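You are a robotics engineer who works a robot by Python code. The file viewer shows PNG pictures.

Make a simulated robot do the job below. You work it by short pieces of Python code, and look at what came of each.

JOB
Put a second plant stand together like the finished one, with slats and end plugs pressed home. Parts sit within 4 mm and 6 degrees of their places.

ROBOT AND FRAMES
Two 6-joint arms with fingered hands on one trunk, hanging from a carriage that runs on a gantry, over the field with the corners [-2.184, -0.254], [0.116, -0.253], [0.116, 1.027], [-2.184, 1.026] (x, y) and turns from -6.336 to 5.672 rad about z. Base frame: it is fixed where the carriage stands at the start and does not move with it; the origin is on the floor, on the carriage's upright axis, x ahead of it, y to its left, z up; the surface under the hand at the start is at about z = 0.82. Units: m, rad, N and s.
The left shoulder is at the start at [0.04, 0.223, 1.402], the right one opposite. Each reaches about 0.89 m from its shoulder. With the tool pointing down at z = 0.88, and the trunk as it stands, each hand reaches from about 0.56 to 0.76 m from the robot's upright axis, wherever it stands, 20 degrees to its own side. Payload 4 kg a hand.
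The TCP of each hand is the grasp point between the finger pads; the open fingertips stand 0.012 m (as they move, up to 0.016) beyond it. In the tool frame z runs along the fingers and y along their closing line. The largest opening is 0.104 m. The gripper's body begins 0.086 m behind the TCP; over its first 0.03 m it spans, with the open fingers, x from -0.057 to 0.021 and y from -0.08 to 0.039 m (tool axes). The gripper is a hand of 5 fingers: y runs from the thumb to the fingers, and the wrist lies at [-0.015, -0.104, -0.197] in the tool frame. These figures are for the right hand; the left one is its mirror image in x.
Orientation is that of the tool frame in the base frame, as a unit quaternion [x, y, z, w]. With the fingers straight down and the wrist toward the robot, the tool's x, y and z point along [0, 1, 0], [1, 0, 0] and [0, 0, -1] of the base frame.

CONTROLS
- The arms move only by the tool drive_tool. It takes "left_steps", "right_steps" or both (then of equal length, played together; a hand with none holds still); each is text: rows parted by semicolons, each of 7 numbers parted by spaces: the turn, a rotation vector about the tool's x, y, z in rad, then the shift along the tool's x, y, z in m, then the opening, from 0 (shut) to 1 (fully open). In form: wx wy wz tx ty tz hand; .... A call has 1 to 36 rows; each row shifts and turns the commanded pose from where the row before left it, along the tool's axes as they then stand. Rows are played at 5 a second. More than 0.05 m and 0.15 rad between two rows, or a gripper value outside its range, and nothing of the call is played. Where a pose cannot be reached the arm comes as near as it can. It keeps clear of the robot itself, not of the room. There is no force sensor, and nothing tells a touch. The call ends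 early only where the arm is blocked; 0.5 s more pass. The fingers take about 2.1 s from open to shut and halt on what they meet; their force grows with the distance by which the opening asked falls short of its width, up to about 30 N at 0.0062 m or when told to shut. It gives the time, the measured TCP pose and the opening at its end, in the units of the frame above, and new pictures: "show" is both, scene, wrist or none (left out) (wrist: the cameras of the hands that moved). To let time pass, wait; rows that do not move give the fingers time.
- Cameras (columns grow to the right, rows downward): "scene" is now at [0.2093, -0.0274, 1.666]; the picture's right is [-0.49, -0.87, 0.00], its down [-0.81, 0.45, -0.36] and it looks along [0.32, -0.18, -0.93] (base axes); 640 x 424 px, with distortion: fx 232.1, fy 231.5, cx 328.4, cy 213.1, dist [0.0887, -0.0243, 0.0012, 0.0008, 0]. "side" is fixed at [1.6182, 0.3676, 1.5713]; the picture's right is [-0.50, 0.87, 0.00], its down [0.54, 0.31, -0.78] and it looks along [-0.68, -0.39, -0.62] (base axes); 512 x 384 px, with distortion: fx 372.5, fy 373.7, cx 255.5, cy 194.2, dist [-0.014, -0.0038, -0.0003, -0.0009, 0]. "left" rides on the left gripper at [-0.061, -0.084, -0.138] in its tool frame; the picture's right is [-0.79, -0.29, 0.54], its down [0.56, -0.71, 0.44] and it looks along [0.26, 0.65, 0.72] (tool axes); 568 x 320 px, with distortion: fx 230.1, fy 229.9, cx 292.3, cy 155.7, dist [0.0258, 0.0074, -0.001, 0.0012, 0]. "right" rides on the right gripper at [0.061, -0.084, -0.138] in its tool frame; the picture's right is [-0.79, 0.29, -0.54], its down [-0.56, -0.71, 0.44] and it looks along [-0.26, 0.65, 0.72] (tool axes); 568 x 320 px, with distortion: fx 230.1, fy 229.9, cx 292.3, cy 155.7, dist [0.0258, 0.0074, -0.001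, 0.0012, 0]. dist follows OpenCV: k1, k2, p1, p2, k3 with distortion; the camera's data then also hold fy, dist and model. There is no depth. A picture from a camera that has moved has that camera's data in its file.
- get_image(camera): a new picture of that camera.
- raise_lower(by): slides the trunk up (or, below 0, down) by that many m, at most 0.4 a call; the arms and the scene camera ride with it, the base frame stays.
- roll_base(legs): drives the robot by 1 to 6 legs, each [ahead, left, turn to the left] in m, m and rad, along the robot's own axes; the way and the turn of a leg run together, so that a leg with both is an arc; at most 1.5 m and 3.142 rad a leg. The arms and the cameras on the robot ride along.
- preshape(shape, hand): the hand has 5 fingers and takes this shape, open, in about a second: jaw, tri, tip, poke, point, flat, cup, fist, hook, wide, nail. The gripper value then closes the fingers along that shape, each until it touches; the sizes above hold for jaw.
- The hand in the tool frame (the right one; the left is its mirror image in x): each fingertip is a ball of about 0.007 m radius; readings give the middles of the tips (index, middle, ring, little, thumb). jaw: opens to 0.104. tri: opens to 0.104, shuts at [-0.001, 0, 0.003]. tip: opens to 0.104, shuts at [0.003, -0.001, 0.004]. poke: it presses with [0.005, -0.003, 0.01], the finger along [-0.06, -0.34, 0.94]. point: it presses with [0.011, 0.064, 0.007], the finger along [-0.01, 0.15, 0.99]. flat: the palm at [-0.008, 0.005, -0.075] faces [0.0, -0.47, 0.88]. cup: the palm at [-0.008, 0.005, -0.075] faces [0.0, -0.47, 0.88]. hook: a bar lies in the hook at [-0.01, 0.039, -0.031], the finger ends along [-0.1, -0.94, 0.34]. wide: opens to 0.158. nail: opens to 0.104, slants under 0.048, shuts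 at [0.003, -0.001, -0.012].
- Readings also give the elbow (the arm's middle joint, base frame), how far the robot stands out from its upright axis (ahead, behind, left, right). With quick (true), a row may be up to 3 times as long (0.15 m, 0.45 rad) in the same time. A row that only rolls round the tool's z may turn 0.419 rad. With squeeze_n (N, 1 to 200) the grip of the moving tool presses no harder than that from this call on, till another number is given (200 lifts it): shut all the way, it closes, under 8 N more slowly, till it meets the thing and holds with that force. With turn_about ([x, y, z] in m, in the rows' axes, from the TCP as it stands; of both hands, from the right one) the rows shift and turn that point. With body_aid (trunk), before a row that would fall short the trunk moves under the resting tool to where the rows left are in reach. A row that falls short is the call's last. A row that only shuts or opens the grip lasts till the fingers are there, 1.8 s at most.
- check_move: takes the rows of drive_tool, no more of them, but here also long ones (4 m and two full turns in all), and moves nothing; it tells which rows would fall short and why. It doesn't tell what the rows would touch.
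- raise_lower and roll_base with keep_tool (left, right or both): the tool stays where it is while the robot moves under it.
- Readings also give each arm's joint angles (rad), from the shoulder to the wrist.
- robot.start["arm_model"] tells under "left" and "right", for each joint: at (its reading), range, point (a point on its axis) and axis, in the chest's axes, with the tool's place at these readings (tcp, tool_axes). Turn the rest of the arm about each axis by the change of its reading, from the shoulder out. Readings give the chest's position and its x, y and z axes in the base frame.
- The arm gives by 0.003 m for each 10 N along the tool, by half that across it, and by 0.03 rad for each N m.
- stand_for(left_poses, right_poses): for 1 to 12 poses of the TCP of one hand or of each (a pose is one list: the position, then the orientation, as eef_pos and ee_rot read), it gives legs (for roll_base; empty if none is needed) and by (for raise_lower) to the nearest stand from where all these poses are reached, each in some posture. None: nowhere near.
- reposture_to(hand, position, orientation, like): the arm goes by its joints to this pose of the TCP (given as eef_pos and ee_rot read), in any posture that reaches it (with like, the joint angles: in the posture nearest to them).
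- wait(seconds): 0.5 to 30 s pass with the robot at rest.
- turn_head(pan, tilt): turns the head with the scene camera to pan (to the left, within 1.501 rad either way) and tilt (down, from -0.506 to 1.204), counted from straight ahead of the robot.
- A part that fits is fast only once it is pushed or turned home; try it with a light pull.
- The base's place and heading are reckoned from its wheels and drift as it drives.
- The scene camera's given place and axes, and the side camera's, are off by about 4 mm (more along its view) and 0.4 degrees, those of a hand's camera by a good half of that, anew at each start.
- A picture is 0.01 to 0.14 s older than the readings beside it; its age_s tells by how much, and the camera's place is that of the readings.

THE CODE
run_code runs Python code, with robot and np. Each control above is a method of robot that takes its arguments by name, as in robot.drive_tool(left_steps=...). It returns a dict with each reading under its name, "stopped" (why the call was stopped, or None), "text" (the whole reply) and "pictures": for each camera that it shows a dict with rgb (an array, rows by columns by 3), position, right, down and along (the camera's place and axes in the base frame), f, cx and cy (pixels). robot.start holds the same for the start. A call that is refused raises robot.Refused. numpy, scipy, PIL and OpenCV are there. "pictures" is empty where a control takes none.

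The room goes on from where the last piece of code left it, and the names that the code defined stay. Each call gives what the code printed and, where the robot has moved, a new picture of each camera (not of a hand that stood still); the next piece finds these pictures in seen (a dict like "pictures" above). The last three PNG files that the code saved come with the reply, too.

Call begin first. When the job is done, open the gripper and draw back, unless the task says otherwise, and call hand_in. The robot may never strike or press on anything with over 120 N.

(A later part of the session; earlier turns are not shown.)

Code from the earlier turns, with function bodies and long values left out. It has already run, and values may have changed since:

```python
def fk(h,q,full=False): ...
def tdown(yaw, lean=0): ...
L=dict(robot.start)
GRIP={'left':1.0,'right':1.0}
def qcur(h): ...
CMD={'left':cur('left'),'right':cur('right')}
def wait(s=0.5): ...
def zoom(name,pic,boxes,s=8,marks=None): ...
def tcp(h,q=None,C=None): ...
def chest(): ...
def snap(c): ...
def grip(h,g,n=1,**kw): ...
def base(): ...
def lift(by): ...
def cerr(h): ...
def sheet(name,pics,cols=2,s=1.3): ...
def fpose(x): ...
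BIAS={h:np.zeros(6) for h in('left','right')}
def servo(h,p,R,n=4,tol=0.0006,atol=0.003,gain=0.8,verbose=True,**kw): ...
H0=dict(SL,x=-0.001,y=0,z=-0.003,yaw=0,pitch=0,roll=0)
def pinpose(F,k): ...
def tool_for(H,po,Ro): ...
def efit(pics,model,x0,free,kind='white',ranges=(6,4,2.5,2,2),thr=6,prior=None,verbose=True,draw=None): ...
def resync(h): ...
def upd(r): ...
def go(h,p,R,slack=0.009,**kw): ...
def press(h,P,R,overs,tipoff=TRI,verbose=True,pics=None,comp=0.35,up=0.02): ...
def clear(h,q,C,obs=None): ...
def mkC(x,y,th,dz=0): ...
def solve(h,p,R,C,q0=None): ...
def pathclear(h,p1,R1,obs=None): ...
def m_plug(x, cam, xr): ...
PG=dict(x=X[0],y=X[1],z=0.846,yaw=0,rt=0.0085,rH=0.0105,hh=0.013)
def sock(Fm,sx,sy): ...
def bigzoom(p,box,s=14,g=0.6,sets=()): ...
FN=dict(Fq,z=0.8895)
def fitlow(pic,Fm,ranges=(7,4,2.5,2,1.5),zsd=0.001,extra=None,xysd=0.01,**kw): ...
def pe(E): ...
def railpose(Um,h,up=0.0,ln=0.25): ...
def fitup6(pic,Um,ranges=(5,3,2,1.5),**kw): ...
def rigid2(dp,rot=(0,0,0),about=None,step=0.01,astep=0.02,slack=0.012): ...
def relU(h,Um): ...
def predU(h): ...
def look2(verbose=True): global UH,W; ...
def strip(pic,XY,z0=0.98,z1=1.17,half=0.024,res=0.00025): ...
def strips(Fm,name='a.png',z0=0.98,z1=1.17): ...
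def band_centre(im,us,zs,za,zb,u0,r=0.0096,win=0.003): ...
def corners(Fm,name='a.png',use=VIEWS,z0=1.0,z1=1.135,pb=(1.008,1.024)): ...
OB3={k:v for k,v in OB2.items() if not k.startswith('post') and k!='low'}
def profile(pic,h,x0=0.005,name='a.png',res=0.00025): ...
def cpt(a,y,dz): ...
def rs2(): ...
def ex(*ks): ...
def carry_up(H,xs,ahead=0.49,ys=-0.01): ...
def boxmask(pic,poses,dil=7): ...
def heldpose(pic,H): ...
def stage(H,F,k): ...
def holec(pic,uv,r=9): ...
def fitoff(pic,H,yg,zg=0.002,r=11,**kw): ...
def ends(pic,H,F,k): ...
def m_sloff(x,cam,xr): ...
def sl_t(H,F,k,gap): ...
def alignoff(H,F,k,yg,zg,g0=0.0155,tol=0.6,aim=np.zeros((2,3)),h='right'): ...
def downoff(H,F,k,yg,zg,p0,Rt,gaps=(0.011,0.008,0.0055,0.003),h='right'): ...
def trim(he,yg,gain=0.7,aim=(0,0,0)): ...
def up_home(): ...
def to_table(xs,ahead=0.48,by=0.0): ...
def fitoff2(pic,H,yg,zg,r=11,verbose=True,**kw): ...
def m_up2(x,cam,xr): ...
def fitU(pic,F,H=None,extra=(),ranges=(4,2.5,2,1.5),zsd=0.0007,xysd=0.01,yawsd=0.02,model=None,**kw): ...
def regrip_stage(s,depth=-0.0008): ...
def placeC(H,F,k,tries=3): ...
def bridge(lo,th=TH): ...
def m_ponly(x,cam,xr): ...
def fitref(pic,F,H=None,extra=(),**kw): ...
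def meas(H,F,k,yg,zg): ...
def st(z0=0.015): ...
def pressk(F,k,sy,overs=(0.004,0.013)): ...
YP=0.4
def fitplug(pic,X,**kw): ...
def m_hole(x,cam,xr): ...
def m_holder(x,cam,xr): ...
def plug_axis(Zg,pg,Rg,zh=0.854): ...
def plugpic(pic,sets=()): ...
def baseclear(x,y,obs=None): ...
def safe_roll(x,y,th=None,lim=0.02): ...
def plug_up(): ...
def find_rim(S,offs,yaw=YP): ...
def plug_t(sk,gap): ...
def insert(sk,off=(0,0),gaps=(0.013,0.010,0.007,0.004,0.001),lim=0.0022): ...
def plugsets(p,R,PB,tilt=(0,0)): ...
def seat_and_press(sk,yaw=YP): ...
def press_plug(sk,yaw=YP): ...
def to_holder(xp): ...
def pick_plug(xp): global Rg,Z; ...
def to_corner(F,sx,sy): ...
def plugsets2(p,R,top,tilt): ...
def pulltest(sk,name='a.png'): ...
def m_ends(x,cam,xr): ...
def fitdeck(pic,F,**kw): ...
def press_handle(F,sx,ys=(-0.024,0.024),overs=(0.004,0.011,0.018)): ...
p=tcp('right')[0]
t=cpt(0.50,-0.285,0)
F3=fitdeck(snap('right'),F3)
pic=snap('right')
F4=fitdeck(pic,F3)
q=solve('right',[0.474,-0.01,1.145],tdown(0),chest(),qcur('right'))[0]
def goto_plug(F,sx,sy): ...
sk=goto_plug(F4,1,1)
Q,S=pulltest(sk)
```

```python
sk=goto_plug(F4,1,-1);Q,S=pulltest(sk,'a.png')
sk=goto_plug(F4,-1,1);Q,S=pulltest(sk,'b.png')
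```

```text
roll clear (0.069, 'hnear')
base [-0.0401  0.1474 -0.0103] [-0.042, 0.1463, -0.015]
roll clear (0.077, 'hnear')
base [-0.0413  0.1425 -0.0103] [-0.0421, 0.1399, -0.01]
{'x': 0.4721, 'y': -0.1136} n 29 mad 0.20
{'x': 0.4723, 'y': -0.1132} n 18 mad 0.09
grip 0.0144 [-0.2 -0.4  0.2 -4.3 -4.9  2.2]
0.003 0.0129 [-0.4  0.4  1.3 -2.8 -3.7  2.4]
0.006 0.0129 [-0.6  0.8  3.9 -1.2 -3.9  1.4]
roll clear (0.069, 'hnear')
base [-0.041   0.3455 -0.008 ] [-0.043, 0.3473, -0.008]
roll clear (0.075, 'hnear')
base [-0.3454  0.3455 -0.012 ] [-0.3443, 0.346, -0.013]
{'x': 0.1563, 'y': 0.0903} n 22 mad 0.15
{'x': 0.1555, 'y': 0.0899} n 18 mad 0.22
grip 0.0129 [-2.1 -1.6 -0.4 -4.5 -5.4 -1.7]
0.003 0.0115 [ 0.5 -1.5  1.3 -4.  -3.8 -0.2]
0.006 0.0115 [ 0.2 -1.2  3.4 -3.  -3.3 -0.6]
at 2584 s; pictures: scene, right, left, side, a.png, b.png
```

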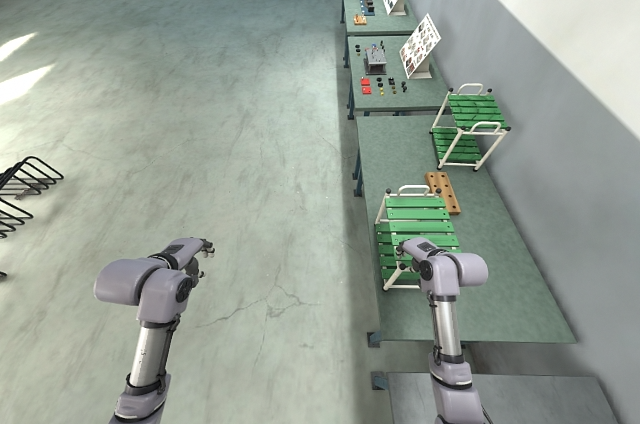

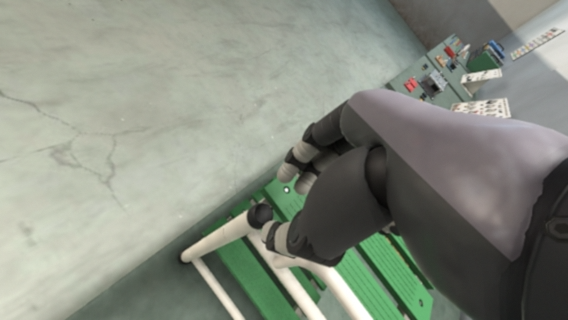

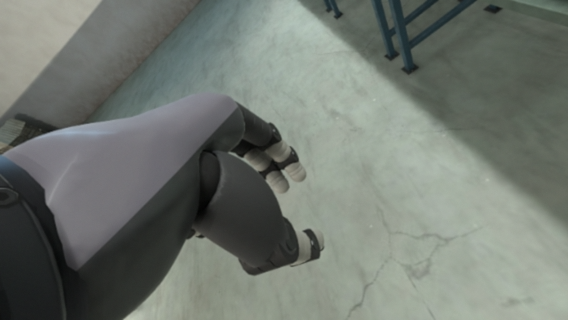

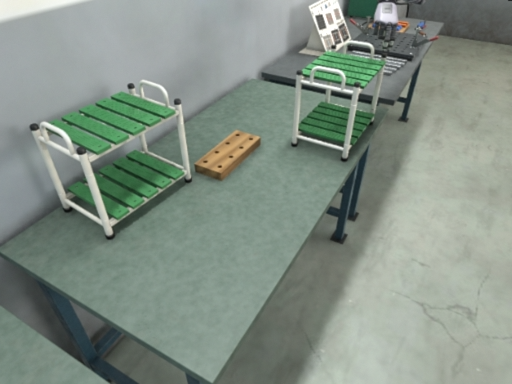

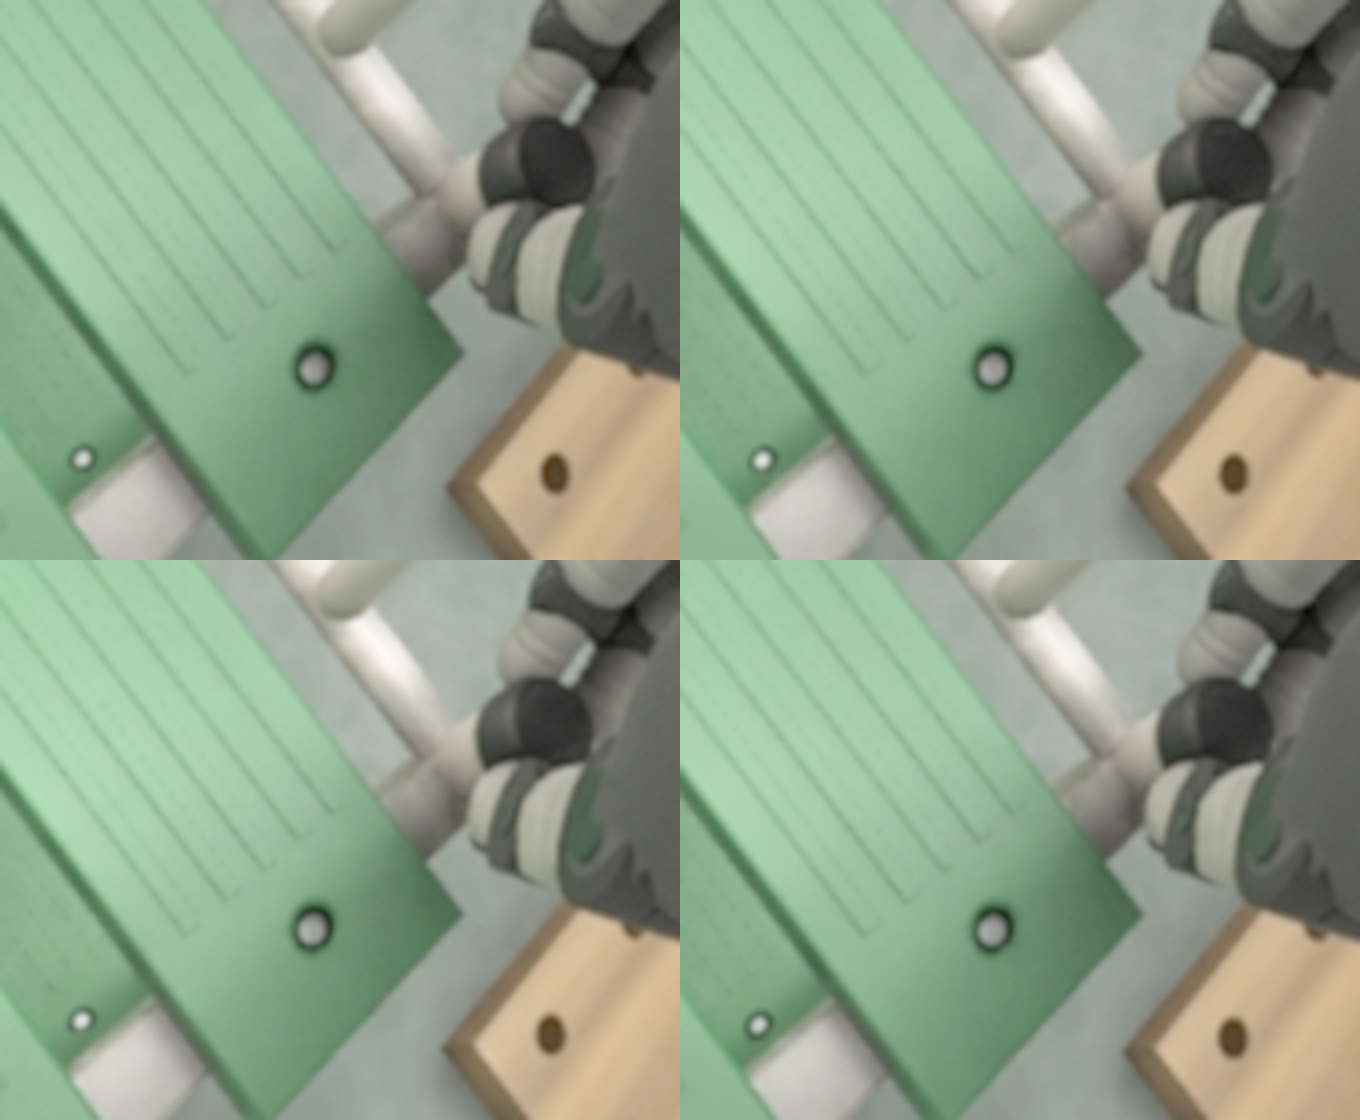

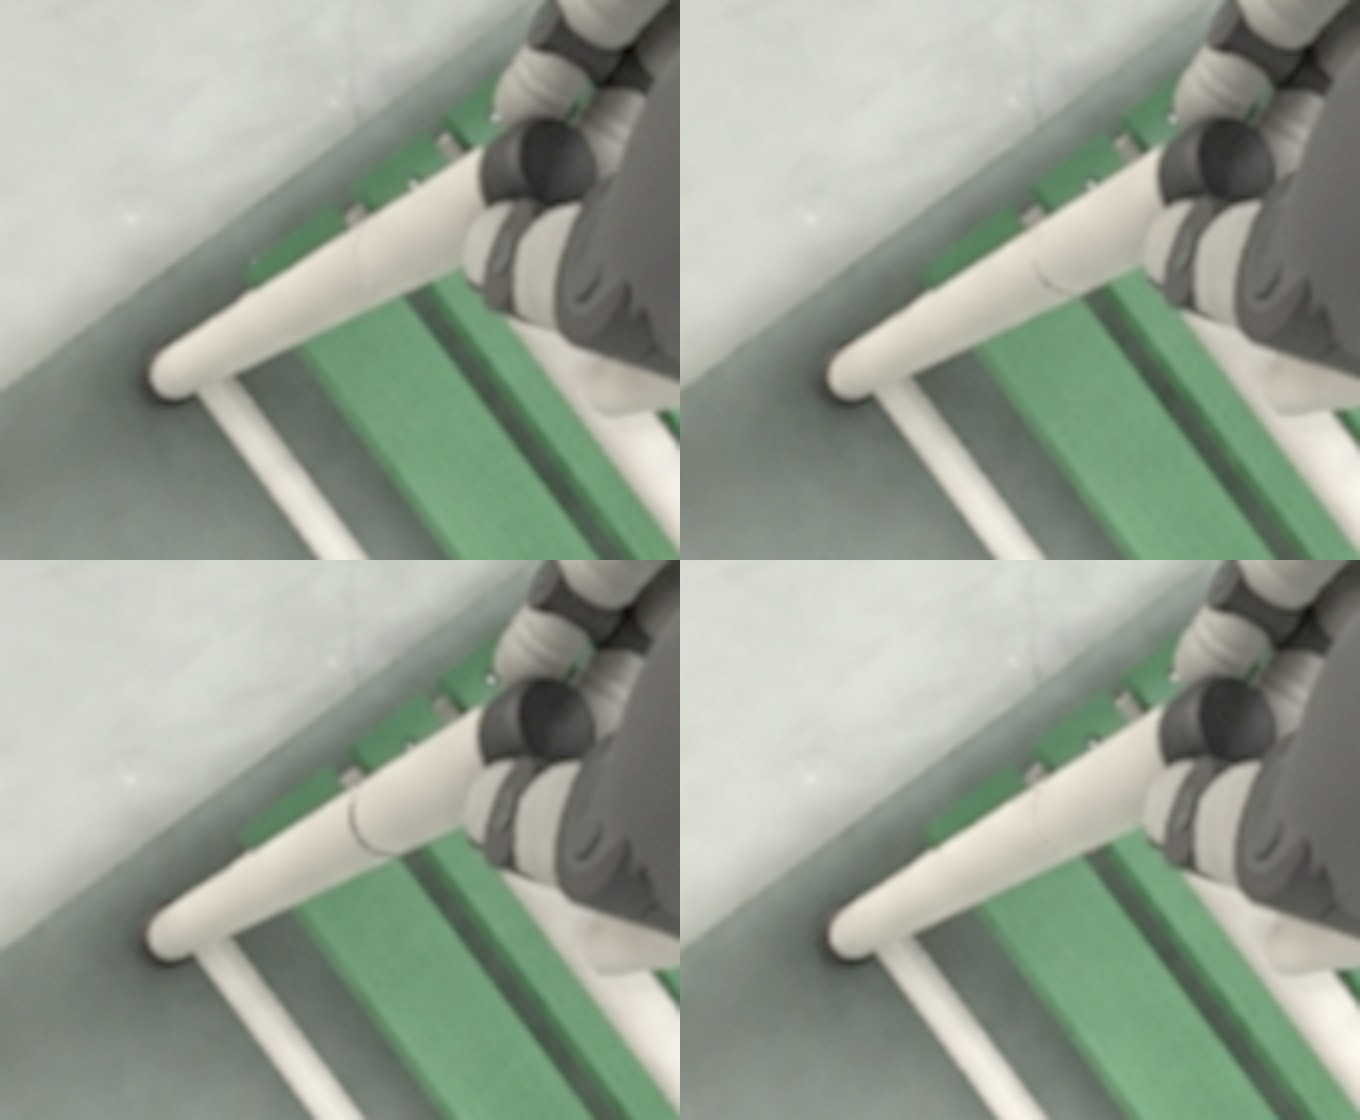

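```python
p=tcp('right')[0];go('right',[p[0],p[1],1.175],tdown(YP),step=0.015);BIAS['right'][:]=0
t=cpt(0.50,-0.28,0);go('right',[t[0],t[1],1.175],tdown(0),step=0.02);grip('right',0.43,2,squeeze_n=200)
safe_roll(-0.25,0.345,0.0);wait(0.5)
F5=fitdeck(snap('right'),F4)
def slatpull(F,k):
    pp,Rp=pinpose(dict(F,z=1.099),k);yg=0.077 if k==2 else 0.072
    pg,Rg=tool_for(dict(H0,x=-0.0005,y=-yg,z=-0.002),pp+[0,0,0.0098],Rp)
    go('right',pg+[0,0,0.02],Rg,step=0.012);servo('right',pg+[0,0,0.009],Rg,n=2,gain=0.6,tol=0.0008,atol=0.01,step=0.005,verbose=False)
    go('right',pg,Rg,step=0.002);wait(0.5);c=cerr('right');grip('right',0,3,squeeze_n=15);wait(0.5)
    Q=[snap('right')];z0=tcp('right')[0][2]
    go('right',pg+[0,0,0.007],Rg,step=0.0015);wait(0.5);Q.append(snap('right'));print(k,c,L['right_opening'],'rose',round((tcp('right')[0][2]-z0)*1000,1),cerr('right'))
    go('right',pg+[0,0,0.0005],Rg,step=0.0015);grip('right',0.43,2,squeeze_n=200);go('right',pg+[0,0,0.02],Rg,step=0.005)
    return Q
QQ=[]
for k in(-2,-1,0): QQ+=slatpull(F5,k)
sheet('a.png',[bigzoom(p,(170,110,330,280),2.8,g=0.8) for p in QQ],2,1)
```

```text
roll clear (0.072, 'hnear')
base [-0.2498  0.3469  0.0013] [-0.2481, 0.3469, -0.002]
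{'x': 0.3156, 'y': -0.0109, 'z': 1.1002, 'yaw': -0.006} n 313 mad 0.15
-2 [  3.1  -1.5   4.9   0.  -16.6  -2.5] 0.0291 rose 4.4 [ 1.  -0.8  1.   1.  -3.6 -4.6]
-1 [  4.2  -2.1   6.4  -3.6 -20.1  -4.7] 0.0362 rose 2.7 [ 2.1 -0.6 -1.1  0.2 -1.  -4.4]
0 [  3.7  -2.1   5.4  -6.3 -15.9  -5.3] 0.0311 rose 5.0 [ 2.7 -2.2  1.3 -4.3  0.1 -5.1]
at 2633 s; pictures: scene, right, left, side, a.png
```

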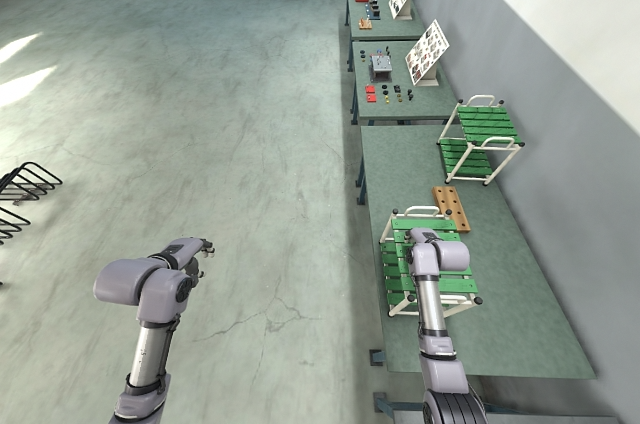

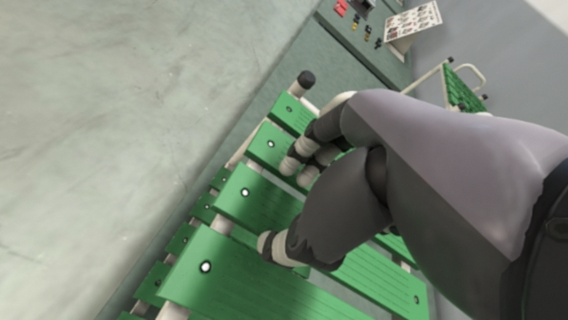

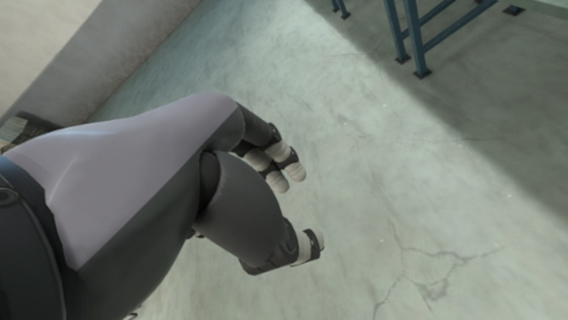

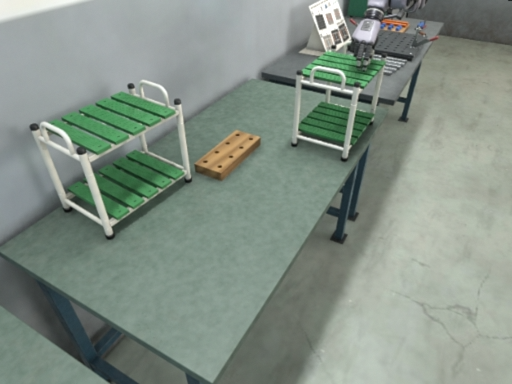

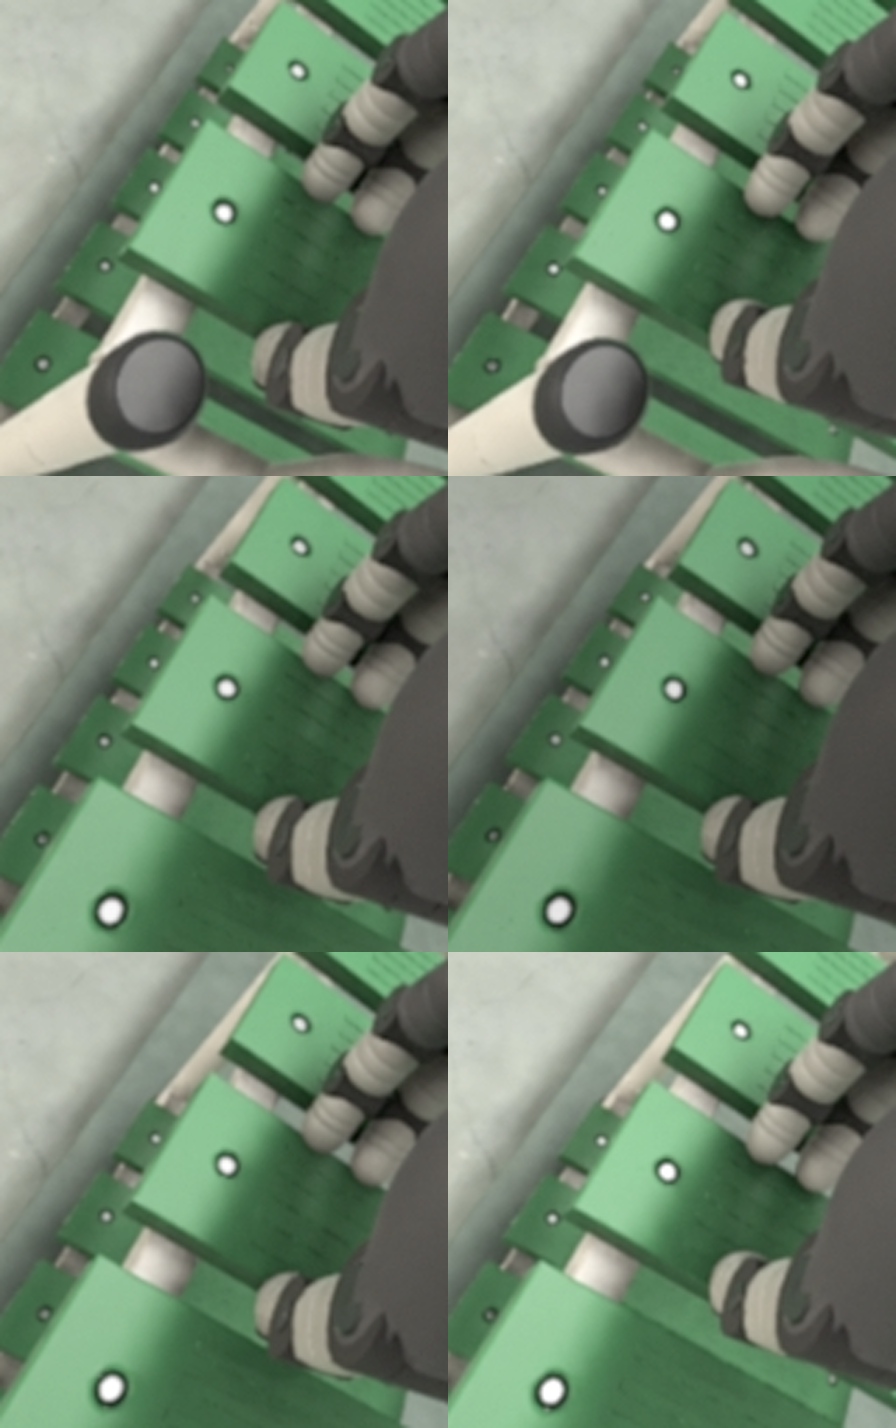

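```python
import inspect
p,R=tcp('right');print(p,R.round(2))
go('right',p+[0,0,0.09],CMD['right'][1])
resync('right')
print(tcp('right')[0],chest(),base())
S=snap('side');Sc=snap('scene')
print(L.keys())
```

```text
[0.316  0.0623 1.114 ] [[ 0.01  1.   -0.  ]
 [ 1.   -0.01 -0.  ]
 [-0.   -0.   -1.  ]]
[0.3153 0.0634 1.2013] (array([-0.2484,  0.346 ,  1.5982]), array([[ 1.    , -0.0012,  0.    ],
       [ 0.0012,  1.    ,  0.    ],
       [ 0.    ,  0.    ,  1.    ]])) [-0.2484  0.346   0.0012]
dict_keys(['stopped', 'text', 't', 'left_eef_pos', 'left_ee_rot', 'left_opening', 'left_shape', 'left_fingertips', 'left_joint angles', 'left_elbow', 'right_eef_pos', 'right_ee_rot', 'right_opening', 'right_shape', 'right_fingertips', 'right_joint angles', 'right_elbow', 'trunk travel left (down, up)', 'robot x, y, heading', 'stands out', 'chest position', 'chest axes', 'head pan, tilt', 'pictures', 'arm_model', "right joints allow a turn about the tool's z of", "left joints allow a turn about the tool's z of", 'right hand out of reach, approached as far as the arm can'])
at 2634 s; pictures: scene, right, side
```

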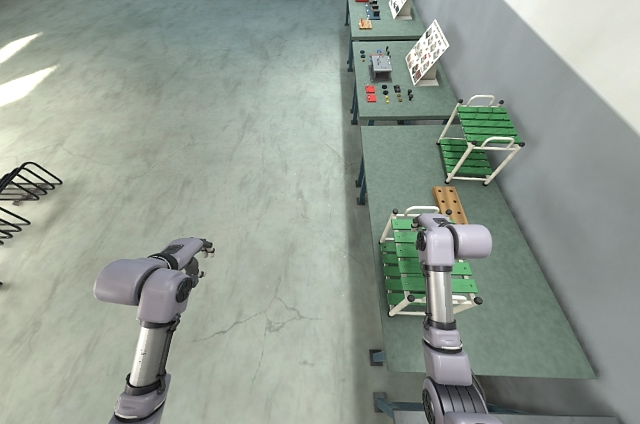

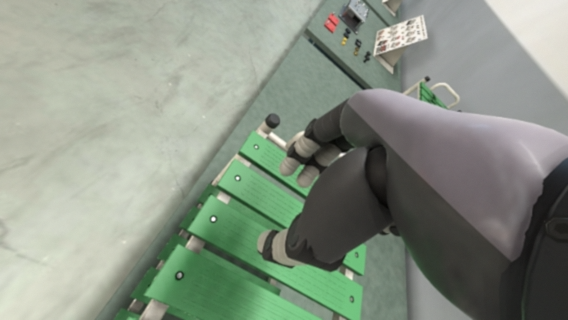

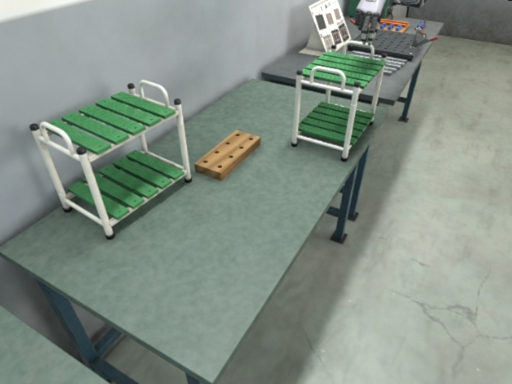

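```python
print(L['right_fingertips'],L['trunk travel left (down, up)'])
for bx,by,cz in [(-0.35,0.30,1.40),(-0.35,0.30,1.36),(-0.35,0.27,1.38),(-0.38,0.30,1.38)]:
    C=mkC(bx,by,0,cz-1.4026);q=None;out=[]
    for x in np.arange(0.05,0.31,0.05):
        r=solve('right',[x,0,0.845],tdown(0,0.15),C,q)
        q=r[0];ob=ex('stand','hnear','hfar','table')
        ob['stand']=((x+0.072+0.16,-0.012,0.98),(0.172,0.118,0.16),0)
        out.append((round(x,2),r[1],q.round(2),clear('right',q,C,ob)))
    print(bx,by,cz)
    for o in out: print('  ',o)
```

```text
[[0.0076, 0.03, 0.0047], [-0.0099, 0.0307, 0.0036], [-0.0258, -0.0063, -0.0554], [-0.0414, -0.0098, -0.0618], [-0.0005, -0.0307, 0.0025]] [-0.772, 0.028]
-0.35 0.3 1.4
   (np.float64(0.05), True, array([-0.33,  0.1 ,  1.86,  0.07, -0.73,  0.04]), (0.031, 'stand'))
   (np.float64(0.1), True, array([-0.18,  0.09,  1.74,  0.07, -0.76,  0.02]), (0.031, 'stand'))
   (np.float64(0.15), True, array([-0.03,  0.08,  1.6 ,  0.08, -0.77,  0.  ]), (0.03, 'dark'))
   (np.float64(0.2), True, array([ 0.12,  0.07,  1.43,  0.08, -0.75, -0.01]), (0.031, 'stand'))
   (np.float64(0.25), True, array([ 0.28,  0.06,  1.22,  0.08, -0.7 , -0.03]), (0.031, 'stand'))
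   (np.float64(0.3), True, array([ 0.46,  0.05,  0.95,  0.09, -0.62, -0.05]), (0.031, 'stand'))
-0.35 0.3 1.36
   (np.float64(0.05), True, array([-0.34,  0.12,  1.99,  0.07, -0.85,  0.07]), (0.01, 'dark'))
   (np.float64(0.1), True, array([-0.19,  0.11,  1.87,  0.07, -0.89,  0.04]), (0.004, 'dark'))
   (np.float64(0.15), True, array([-0.04,  0.09,  1.73,  0.08, -0.9 ,  0.02]), (0.003, 'dark'))
   (np.float64(0.2), True, array([ 0.11,  0.08,  1.57,  0.08, -0.88, -0.  ]), (0.008, 'dark'))
   (np.float64(0.25), True, array([ 0.26,  0.07,  1.37,  0.08, -0.84, -0.02]), (0.029, 'dark'))
   (np.float64(0.3), True, array([ 0.43,  0.06,  1.13,  0.08, -0.76, -0.04]), (0.031, 'stand'))
-0.35 0.27 1.38
   (np.float64(0.05), True, array([-0.33, -0.  ,  1.93, -0.  , -0.81, -0.  ]), (0.023, 'dark'))
   (np.float64(0.1), True, array([-0.18, -0.  ,  1.81, -0.  , -0.84, -0.  ]), (0.017, 'dark'))
   (np.float64(0.15), True, array([-0.04, -0.  ,  1.67, -0.  , -0.84, -0.  ]), (0.016, 'dark'))
   (np.float64(0.2), True, array([ 0.11, -0.  ,  1.51, -0.  , -0.82,  0.  ]), (0.021, 'dark'))
   (np.float64(0.25), True, array([ 0.26, -0.  ,  1.31, -0.  , -0.77,  0.  ]), (0.031, 'stand'))
   (np.float64(0.3), True, array([ 0.43, -0.  ,  1.05, -0.  , -0.69,  0.  ]), (0.031, 'stand'))
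-0.38 0.3 1.38
   (np.float64(0.05), True, array([-0.25,  0.1 ,  1.86,  0.07, -0.81,  0.04]), (0.019, 'dark'))
   (np.float64(0.1), True, array([-0.1 ,  0.09,  1.73,  0.08, -0.83,  0.02]), (0.017, 'dark'))
   (np.float64(0.15), True, array([ 0.05,  0.08,  1.57,  0.08, -0.83,  0.  ]), (0.019, 'dark'))
   (np.float64(0.2), True, array([ 0.2 ,  0.07,  1.39,  0.08, -0.79, -0.02]), (0.027, 'dark'))
   (np.float64(0.25), True, array([ 0.37,  0.06,  1.16,  0.08, -0.73, -0.04]), (0.031, 'stand'))
   (np.float64(0.3), True, array([ 0.57,  0.05,  0.84,  0.09, -0.61, -0.06]), (0.031, 'stand'))
at 2634 s; pictures: none, as the robot has not moved
```

```python
for bx,by,cz in [(-0.33,0.30,1.44),(-0.33,0.30,1.47),(-0.33,0.36,1.45),(-0.30,0.30,1.47),(-0.28,0.30,1.49)]:
    C=mkC(bx,by,0,cz-1.4026);q=None;out=[]
    for x in np.arange(0.05,0.31,0.05):
        r=solve('right',[x,0,0.845],tdown(0,0.15),C,q)
        q=r[0];ob=ex('stand','hnear','hfar','table')
        out.append((round(float(x),2),r[1],q.round(2),clear('right',q,C,ob),(C[0]+C[1]@fk('right',q,True)[2][2]).round(2)))
    print(bx,by,cz)
    for o in out: print('  ',o)
print(robot.start['arm_model']['right'])
```

```text
-0.33 0.3 1.44
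   (0.05, True, array([-0.36,  0.09,  1.75,  0.07, -0.59,  0.03]), (0.055, 'dark'), array([-0.38,  0.05,  1.11]))
   (0.1, True, array([-0.22,  0.08,  1.64,  0.08, -0.63,  0.01]), (0.059, 'dark'), array([-0.33,  0.05,  1.1 ]))
   (0.15, True, array([-0.07,  0.07,  1.51,  0.08, -0.64, -0.01]), (0.058, 'dark'), array([-0.28,  0.05,  1.1 ]))
   (0.2, True, array([ 0.08,  0.07,  1.35,  0.09, -0.63, -0.03]), (0.061, 'dark'), array([-0.23,  0.05,  1.1 ]))
   (0.25, True, array([ 0.24,  0.06,  1.14,  0.09, -0.59, -0.04]), (0.084, 'dark'), array([-0.18,  0.06,  1.11]))
   (0.3, True, array([ 0.43,  0.05,  0.86,  0.1 , -0.5 , -0.07]), (0.129, 'dark'), array([-0.12,  0.06,  1.14]))
-0.33 0.3 1.47
   (0.05, True, array([-0.33,  0.08,  1.63,  0.07, -0.5 ,  0.01]), (0.059, 'dark'), array([-0.37,  0.05,  1.14]))
   (0.1, True, array([-0.19,  0.08,  1.52,  0.08, -0.54, -0.01]), (0.07, 'dark'), array([-0.33,  0.05,  1.13]))
   (0.15, True, array([-0.05,  0.07,  1.38,  0.09, -0.54, -0.02]), (0.079, 'dark'), array([-0.28,  0.05,  1.13]))
   (0.2, True, array([ 0.11,  0.06,  1.21,  0.09, -0.53, -0.04]), (0.084, 'dark'), array([-0.22,  0.06,  1.13]))
   (0.25, True, array([ 0.28,  0.05,  0.99,  0.1 , -0.47, -0.07]), (0.11, 'dark'), array([-0.17,  0.06,  1.15]))
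   (0.3, True, array([ 0.51,  0.05,  0.64,  0.14, -0.35, -0.11]), (0.163, 'dark'), array([-0.1 ,  0.06,  1.18]))
-0.33 0.36 1.45
   (0.05, True, array([-0.35,  0.26,  1.67,  0.22, -0.52,  0.05]), (0.058, 'dark'), array([-0.38,  0.05,  1.13]))
   (0.1, True, array([-0.21,  0.24,  1.57,  0.24, -0.57, -0.  ]), (0.067, 'dark'), array([-0.33,  0.05,  1.12]))
   (0.15, True, array([-0.06,  0.22,  1.44,  0.26, -0.59, -0.05]), (0.071, 'dark'), array([-0.28,  0.06,  1.11]))
   (0.2, True, array([ 0.1 ,  0.19,  1.27,  0.27, -0.58, -0.1 ]), (0.075, 'dark'), array([-0.22,  0.07,  1.12]))
   (0.25, True, array([ 0.28,  0.17,  1.05,  0.29, -0.55, -0.17]), (0.101, 'dark'), array([-0.17,  0.08,  1.13]))
   (0.3, True, array([ 0.5 ,  0.15,  0.73,  0.34, -0.45, -0.27]), (0.154, 'dark'), array([-0.1 ,  0.08,  1.17]))
-0.3 0.3 1.47
   (0.05, True, array([-0.41,  0.09,  1.68,  0.07, -0.47,  0.02]), (0.06, 'dark'), array([-0.37,  0.05,  1.14]))
   (0.1, True, array([-0.28,  0.08,  1.59,  0.08, -0.52,  0.  ]), (0.071, 'dark'), array([-0.32,  0.05,  1.13]))
   (0.15, True, array([-0.13,  0.07,  1.47,  0.08, -0.54, -0.01]), (0.079, 'dark'), array([-0.28,  0.05,  1.13]))
   (0.2, True, array([ 0.01,  0.07,  1.32,  0.09, -0.54, -0.03]), (0.08, 'dark'), array([-0.22,  0.05,  1.13]))
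   (0.25, True, array([ 0.17,  0.06,  1.13,  0.1 , -0.51, -0.05]), (0.101, 'dark'), array([-0.17,  0.06,  1.14]))
   (0.3, True, array([ 0.36,  0.05,  0.87,  0.11, -0.44, -0.08]), (0.143, 'dark'), array([-0.11,  0.06,  1.16]))
-0.28 0.3 1.49
   (0.05, True, array([-0.44,  0.08,  1.63,  0.07, -0.39,  0.01]), (0.063, 'dark'), array([-0.36,  0.05,  1.17]))
   (0.1, True, array([-0.31,  0.08,  1.55,  0.08, -0.44, -0.  ]), (0.078, 'dark'), array([-0.31,  0.05,  1.15]))
   (0.15, True, array([-0.17,  0.07,  1.43,  0.09, -0.47, -0.02]), (0.091, 'dark'), array([-0.27,  0.05,  1.15]))
   (0.2, True, array([-0.02,  0.06,  1.29,  0.1 , -0.48, -0.04]), (0.094, 'dark'), array([-0.22,  0.05,  1.15]))
   (0.25, True, array([ 0.14,  0.06,  1.11,  0.1 , -0.45, -0.06]), (0.113, 'dark'), array([-0.16,  0.06,  1.15]))
   (0.3, True, array([ 0.32,  0.05,  0.86,  0.12, -0.39, -0.09]), (0.154, 'dark'), array([-0.1 ,  0.06,  1.17]))
{'at': [-0.00995, 0.7936, 0.0, 2.14484, 0.61628, -1.35926, 0.40649], 'range': [[-1.15192, 2.96706], [-0.40143, 2.56563], [0.0, 0.0], [0.03491, 2.51327], [-2.86234, 2.86234], [-2.00713, 2.00713], [-3.00197, 3.00197]], 'point': [[0.04, -0.1523, 0.0], [0.04, -0.223, 0.0], [0.0393, -0.2966, -0.0724], [0.0679, -0.4683, -0.2416], [0.1675, -0.4482, -0.2228], [0.3644, -0.4243, -0.1297], [0.3975, -0.4243, -0.1736]], 'axis': [[0.0, -1.0, 0.0], [-0.9999, 0.0, 0.01], [0.0, 0.0, 0.0], [0.0071, -0.7013, 0.7128], [0.8435, 0.387, 0.3724], [0.3162, -0.9183, 0.2382], [0.6015, -0.0001, -0.7989]], 'slides': [False, False, False, False, False, False, False], 'tcp': [0.4688, -0.4094, -0.327], 'tool_axes': [[-0.0003, 1.0, -0.0003], [1.0, 0.0003, -0.0004], [-0.0004, -0.0003, -1.0]]}
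at 2634 s; pictures: none, as the robot has not moved
```

```python
safe_roll(-0.31,0.30,0.0)
Rp=tdown(0,0.15)
print(pathclear('right',[0.04,0.0,1.19],tdown(0),OB3))
go('right',[0.04,0.0,1.195],tdown(0))
upd(robot.preshape(shape='jaw',hand='right'));GRIP['right']=1.0
grip('right',1.0,2)
print(L['right_fingertips'],L['right_opening'])
print(pathclear('right',[0.04,0.0,1.05],Rp,OB3))
go('right',[0.04,0.0,1.05],Rp)
print(tcp('right')[0],chest()[0],L['right_elbow'])
```

```text
roll clear (0.125, 'hnear')
base [-0.312   0.3012  0.0019] [-0.3134, 0.3029, -0.001]
(True, (0.092, 'hnear'), array([-0.36,  0.23,  2.4 ,  0.13, -1.38,  0.18]))
[[0.0101, 0.0573, 0.0035], [-0.0105, 0.0598, 0.0048], [-0.0306, 0.059, -0.0005], [-0.0541, 0.051, -0.0156], [0.0, -0.0603, 0.0016]] 0.0967
(True, (0.073, 'stand'), array([-0.48,  0.12,  1.97,  0.05, -0.7 ,  0.08]))
[0.0397 0.0004 1.0499] [-0.3122  0.3011  1.5981] [-0.4015, 0.0358, 1.2796]
at 2640 s; pictures: scene, right, left, side
```

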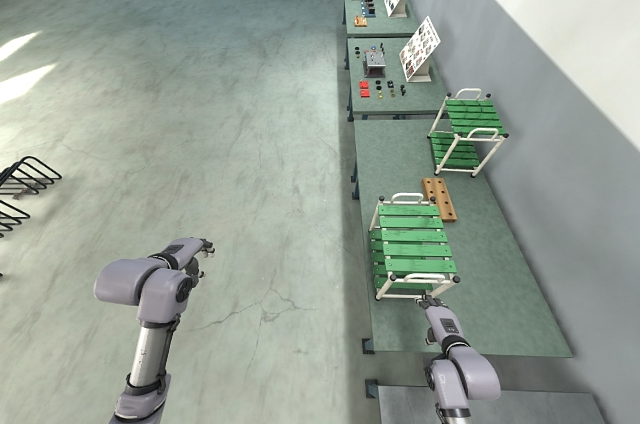

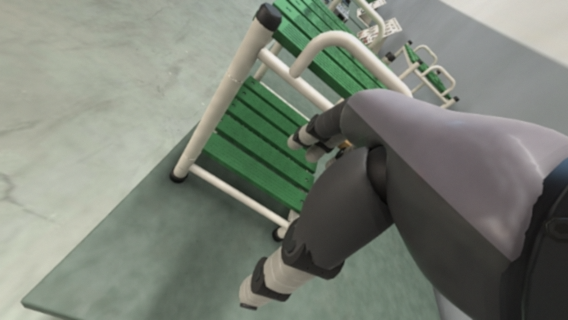

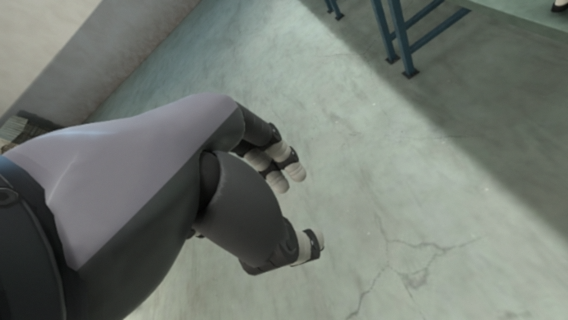

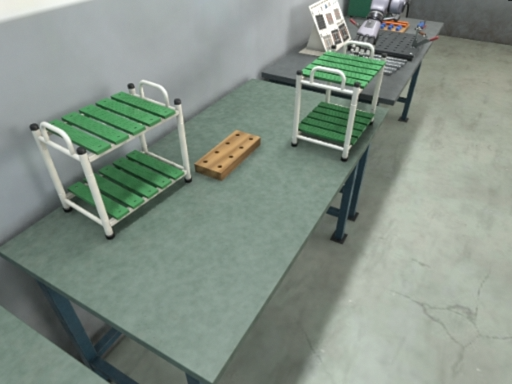

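```python
Sc=snap('scene')
Fb=fitdeck(Sc,F5)
print({k:round(float(Fb[k]),4) for k in('x','y','z','yaw','_mad','_n')})
zoom('a.png',Sc,[(355,170,480,315),(415,75,520,190)],6)
lift(-0.138);rs2()
print(tcp('right')[0],L['right_elbow'])
```

```text
{'x': 0.3161, 'y': -0.0083, 'z': 1.1127, 'yaw': -0.0145} n 652 mad 0.23
{'x': 0.3161, 'y': -0.0083, 'z': 1.1127, 'yaw': -0.0145, '_mad': 0.2259, '_n': 652.0}
chest [-0.3125, 0.3007, 1.4602]
[0.0401 0.0005 0.9135] [-0.4006, 0.0367, 1.1474]
at 2646 s; pictures: scene, right, left, side, a.png
```

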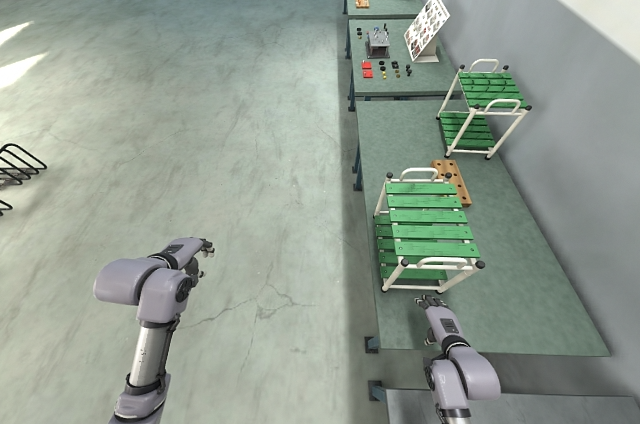

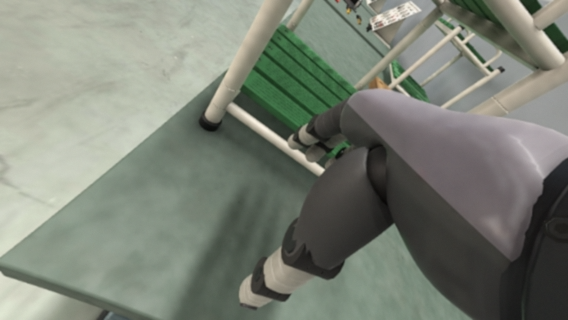

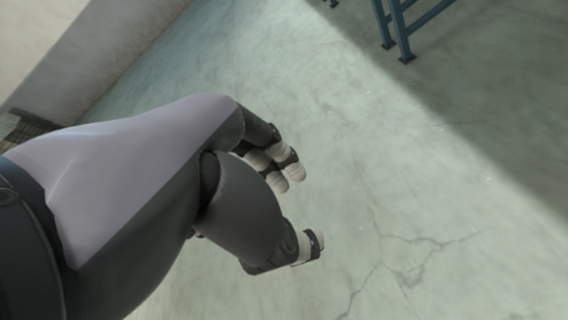

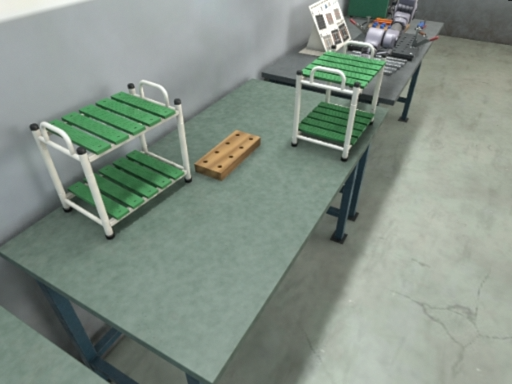

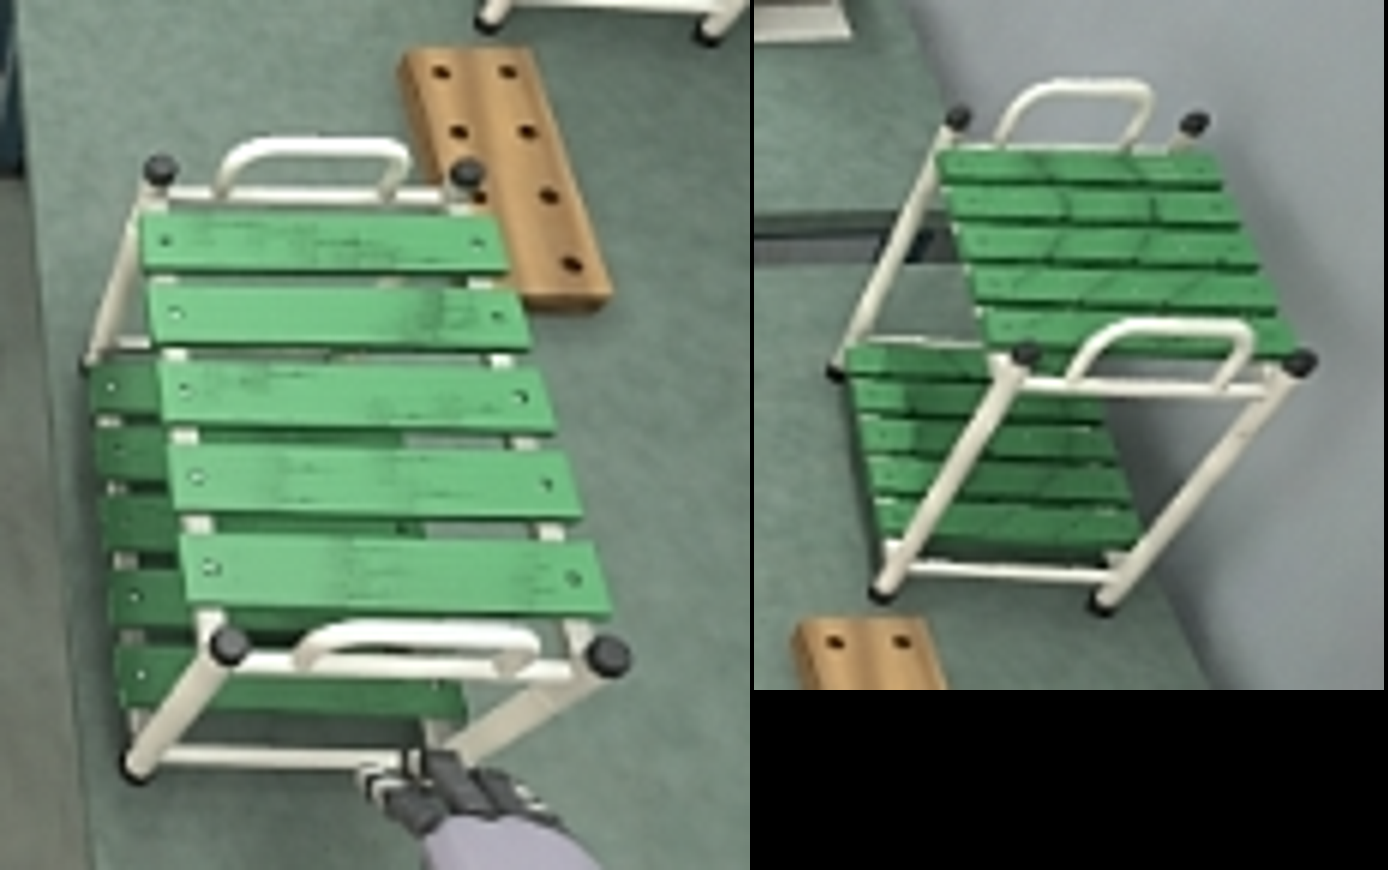

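```python
def tips(h):
    p,R=tcp(h);return p+np.array(L[h+'_fingertips'])@R.T
servo('right',[0.06,-0.002,0.875],Rp,n=2)
print(tips('right').round(4))
P=snap('right')
Fl=fitlow(P,FN,draw='a.png')
servo('right',[0.06,-0.002,0.852],Rp,n=2)
print(tips('right').round(4),L['right_elbow'])
P=snap('right')
Fl=fitlow(P,Fl,draw='b.png')
```

```text
servo [0.  0.2 1.  1.  3.  3.9]
 servo [ 0.6 -0.4  0.1 -0.9 -3.2 -0.6]
[[ 0.1178  0.0077  0.8803]
 [ 0.1205 -0.0129  0.8795]
 [ 0.1189 -0.033   0.8846]
 [ 0.1102 -0.0567  0.8999]
 [ 0.0013 -0.0024  0.8643]]
{'x': 0.3133, 'y': -0.0117, 'z': 0.8893, 'yaw': -0.0045} n 34 mad 0.12
 servo [ 0.6  2.  -1.8 -1.5 -2.6 -0.2]
 servo [ 0.7 -0.5  0.  -1.8 -3.5 -0.1]
[[ 0.1179  0.0076  0.8573]
 [ 0.1206 -0.013   0.8565]
 [ 0.119  -0.0331  0.8616]
 [ 0.1103 -0.0568  0.8769]
 [ 0.0014 -0.0025  0.8412]] [-0.3668, 0.0424, 1.1289]
{'x': 0.3184, 'y': -0.0111, 'z': 0.886, 'yaw': -0.0092} n 31 mad 0.19
at 2656 s; pictures: scene, right, side, a.png, b.png
```

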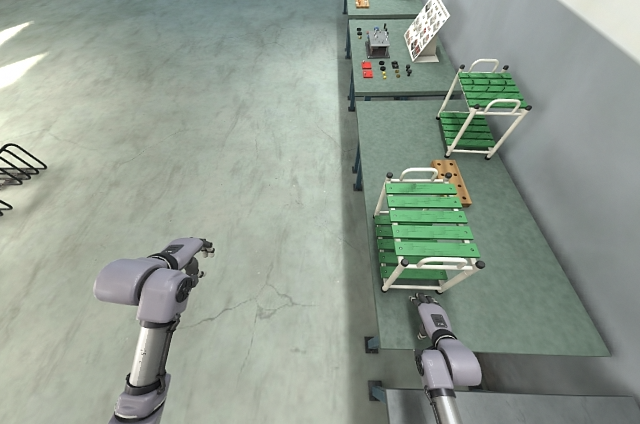

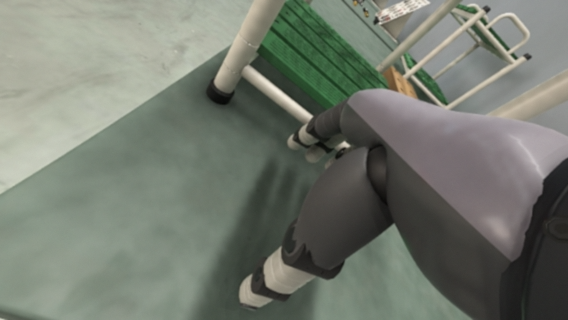

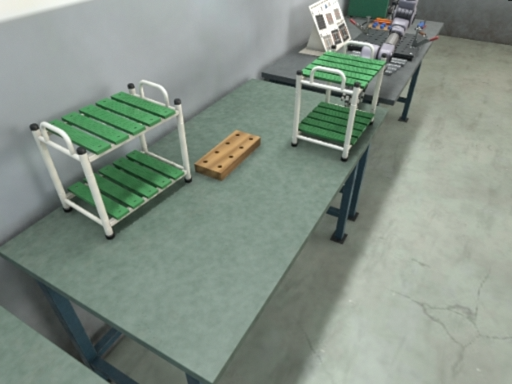

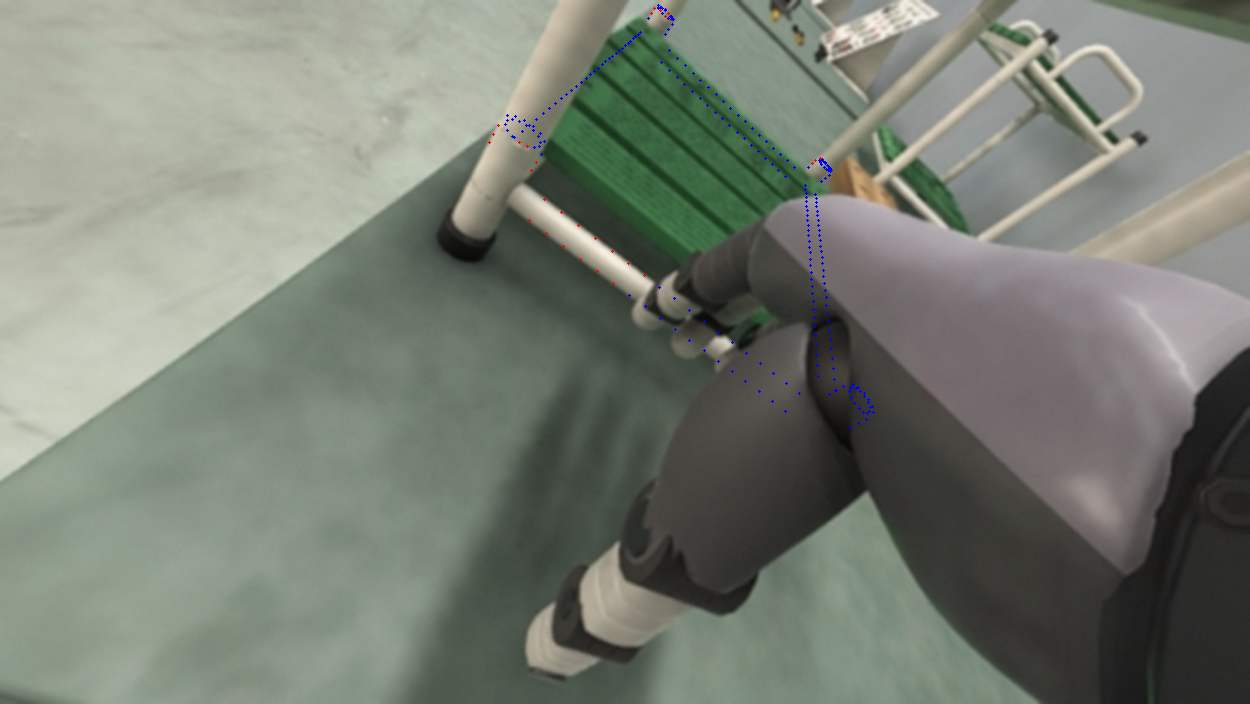

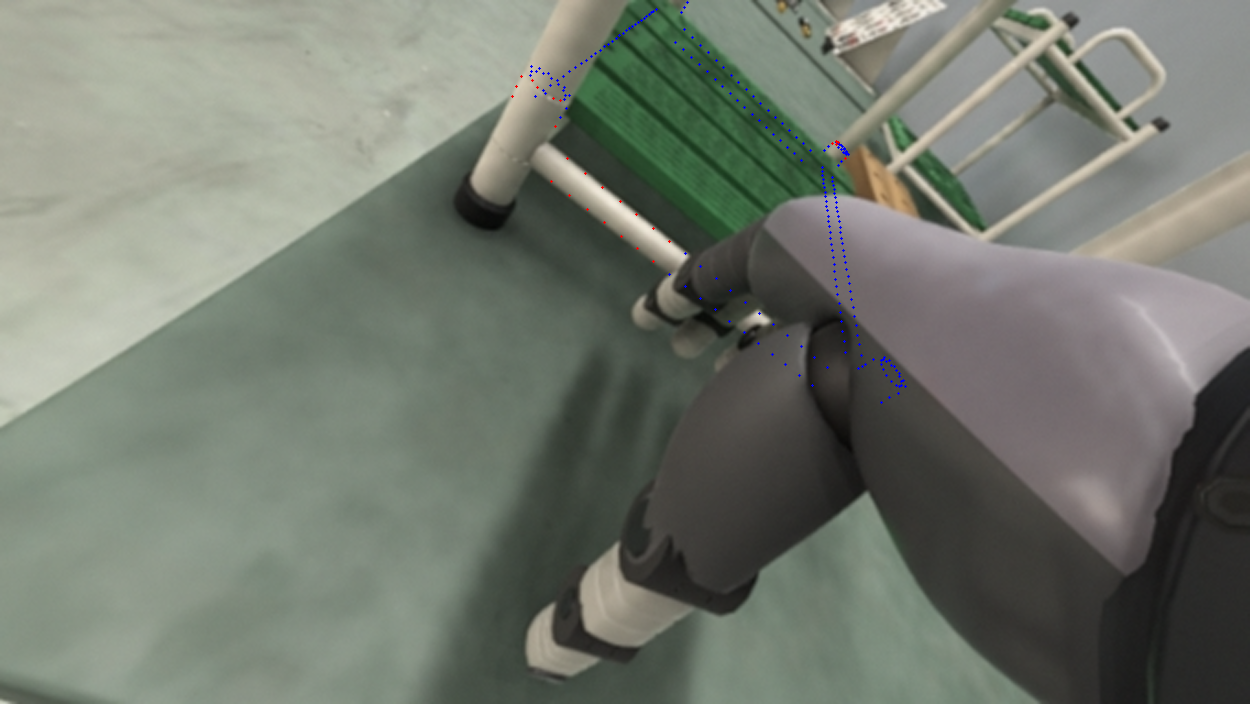

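```python
def track(F,dx):
    Sc=snap('scene')
    best=None
    F1=fitdeck(Sc,dict(F,x=F['x']+dx),verbose=False)
    print('deck',{k:round(float(F1[k]),4) for k in('x','y','z','yaw','_mad','_n')},'tcp',tcp('right')[0].round(4),'err',(cerr('right')*1000).round(1),'open',L['right_opening'])
    return F1
Fb=track(dict(Fb),0);Fb=track(Fb,0)
go('right',[0.074,-0.001,0.849],Rp,step=0.005)
go('right',[0.110,-0.001,0.849],Rp,step=0.003)
wait(0.5)
print(tips('right').round(4))
Fc=track(Fb,0.028)
```

```text
deck {'x': 0.3155, 'y': -0.0094, 'z': 1.1117, 'yaw': -0.0147, '_mad': 0.2172, '_n': 661.0} tcp [ 0.0607 -0.0025  0.852 ] err [ 1200.  1200.  -700. -2300. -3200.  2900.] open 0.0967
deck {'x': 0.3156, 'y': -0.0094, 'z': 1.1116, 'yaw': -0.0148, '_mad': 0.2157, '_n': 660.0} tcp [ 0.0607 -0.0025  0.852 ] err [ 1200.  1200.  -700. -2300. -3200.  2900.] open 0.0967
[[ 0.1574  0.0088  0.857 ]
 [ 0.158  -0.0124  0.8562]
 [ 0.1601 -0.0337  0.8595]
 [ 0.1502 -0.0564  0.876 ]
 [ 0.0419 -0.0021  0.8385]]
deck {'x': 0.3313, 'y': -0.0093, 'z': 1.1117, 'yaw': -0.0129, '_mad': 0.2048, '_n': 661.0} tcp [ 0.1011 -0.0021  0.8502] err [ -8400.    600.    500.  -4700. -18500.    800.] open 0.0965
at 2665 s; pictures: scene, right, left, side
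```

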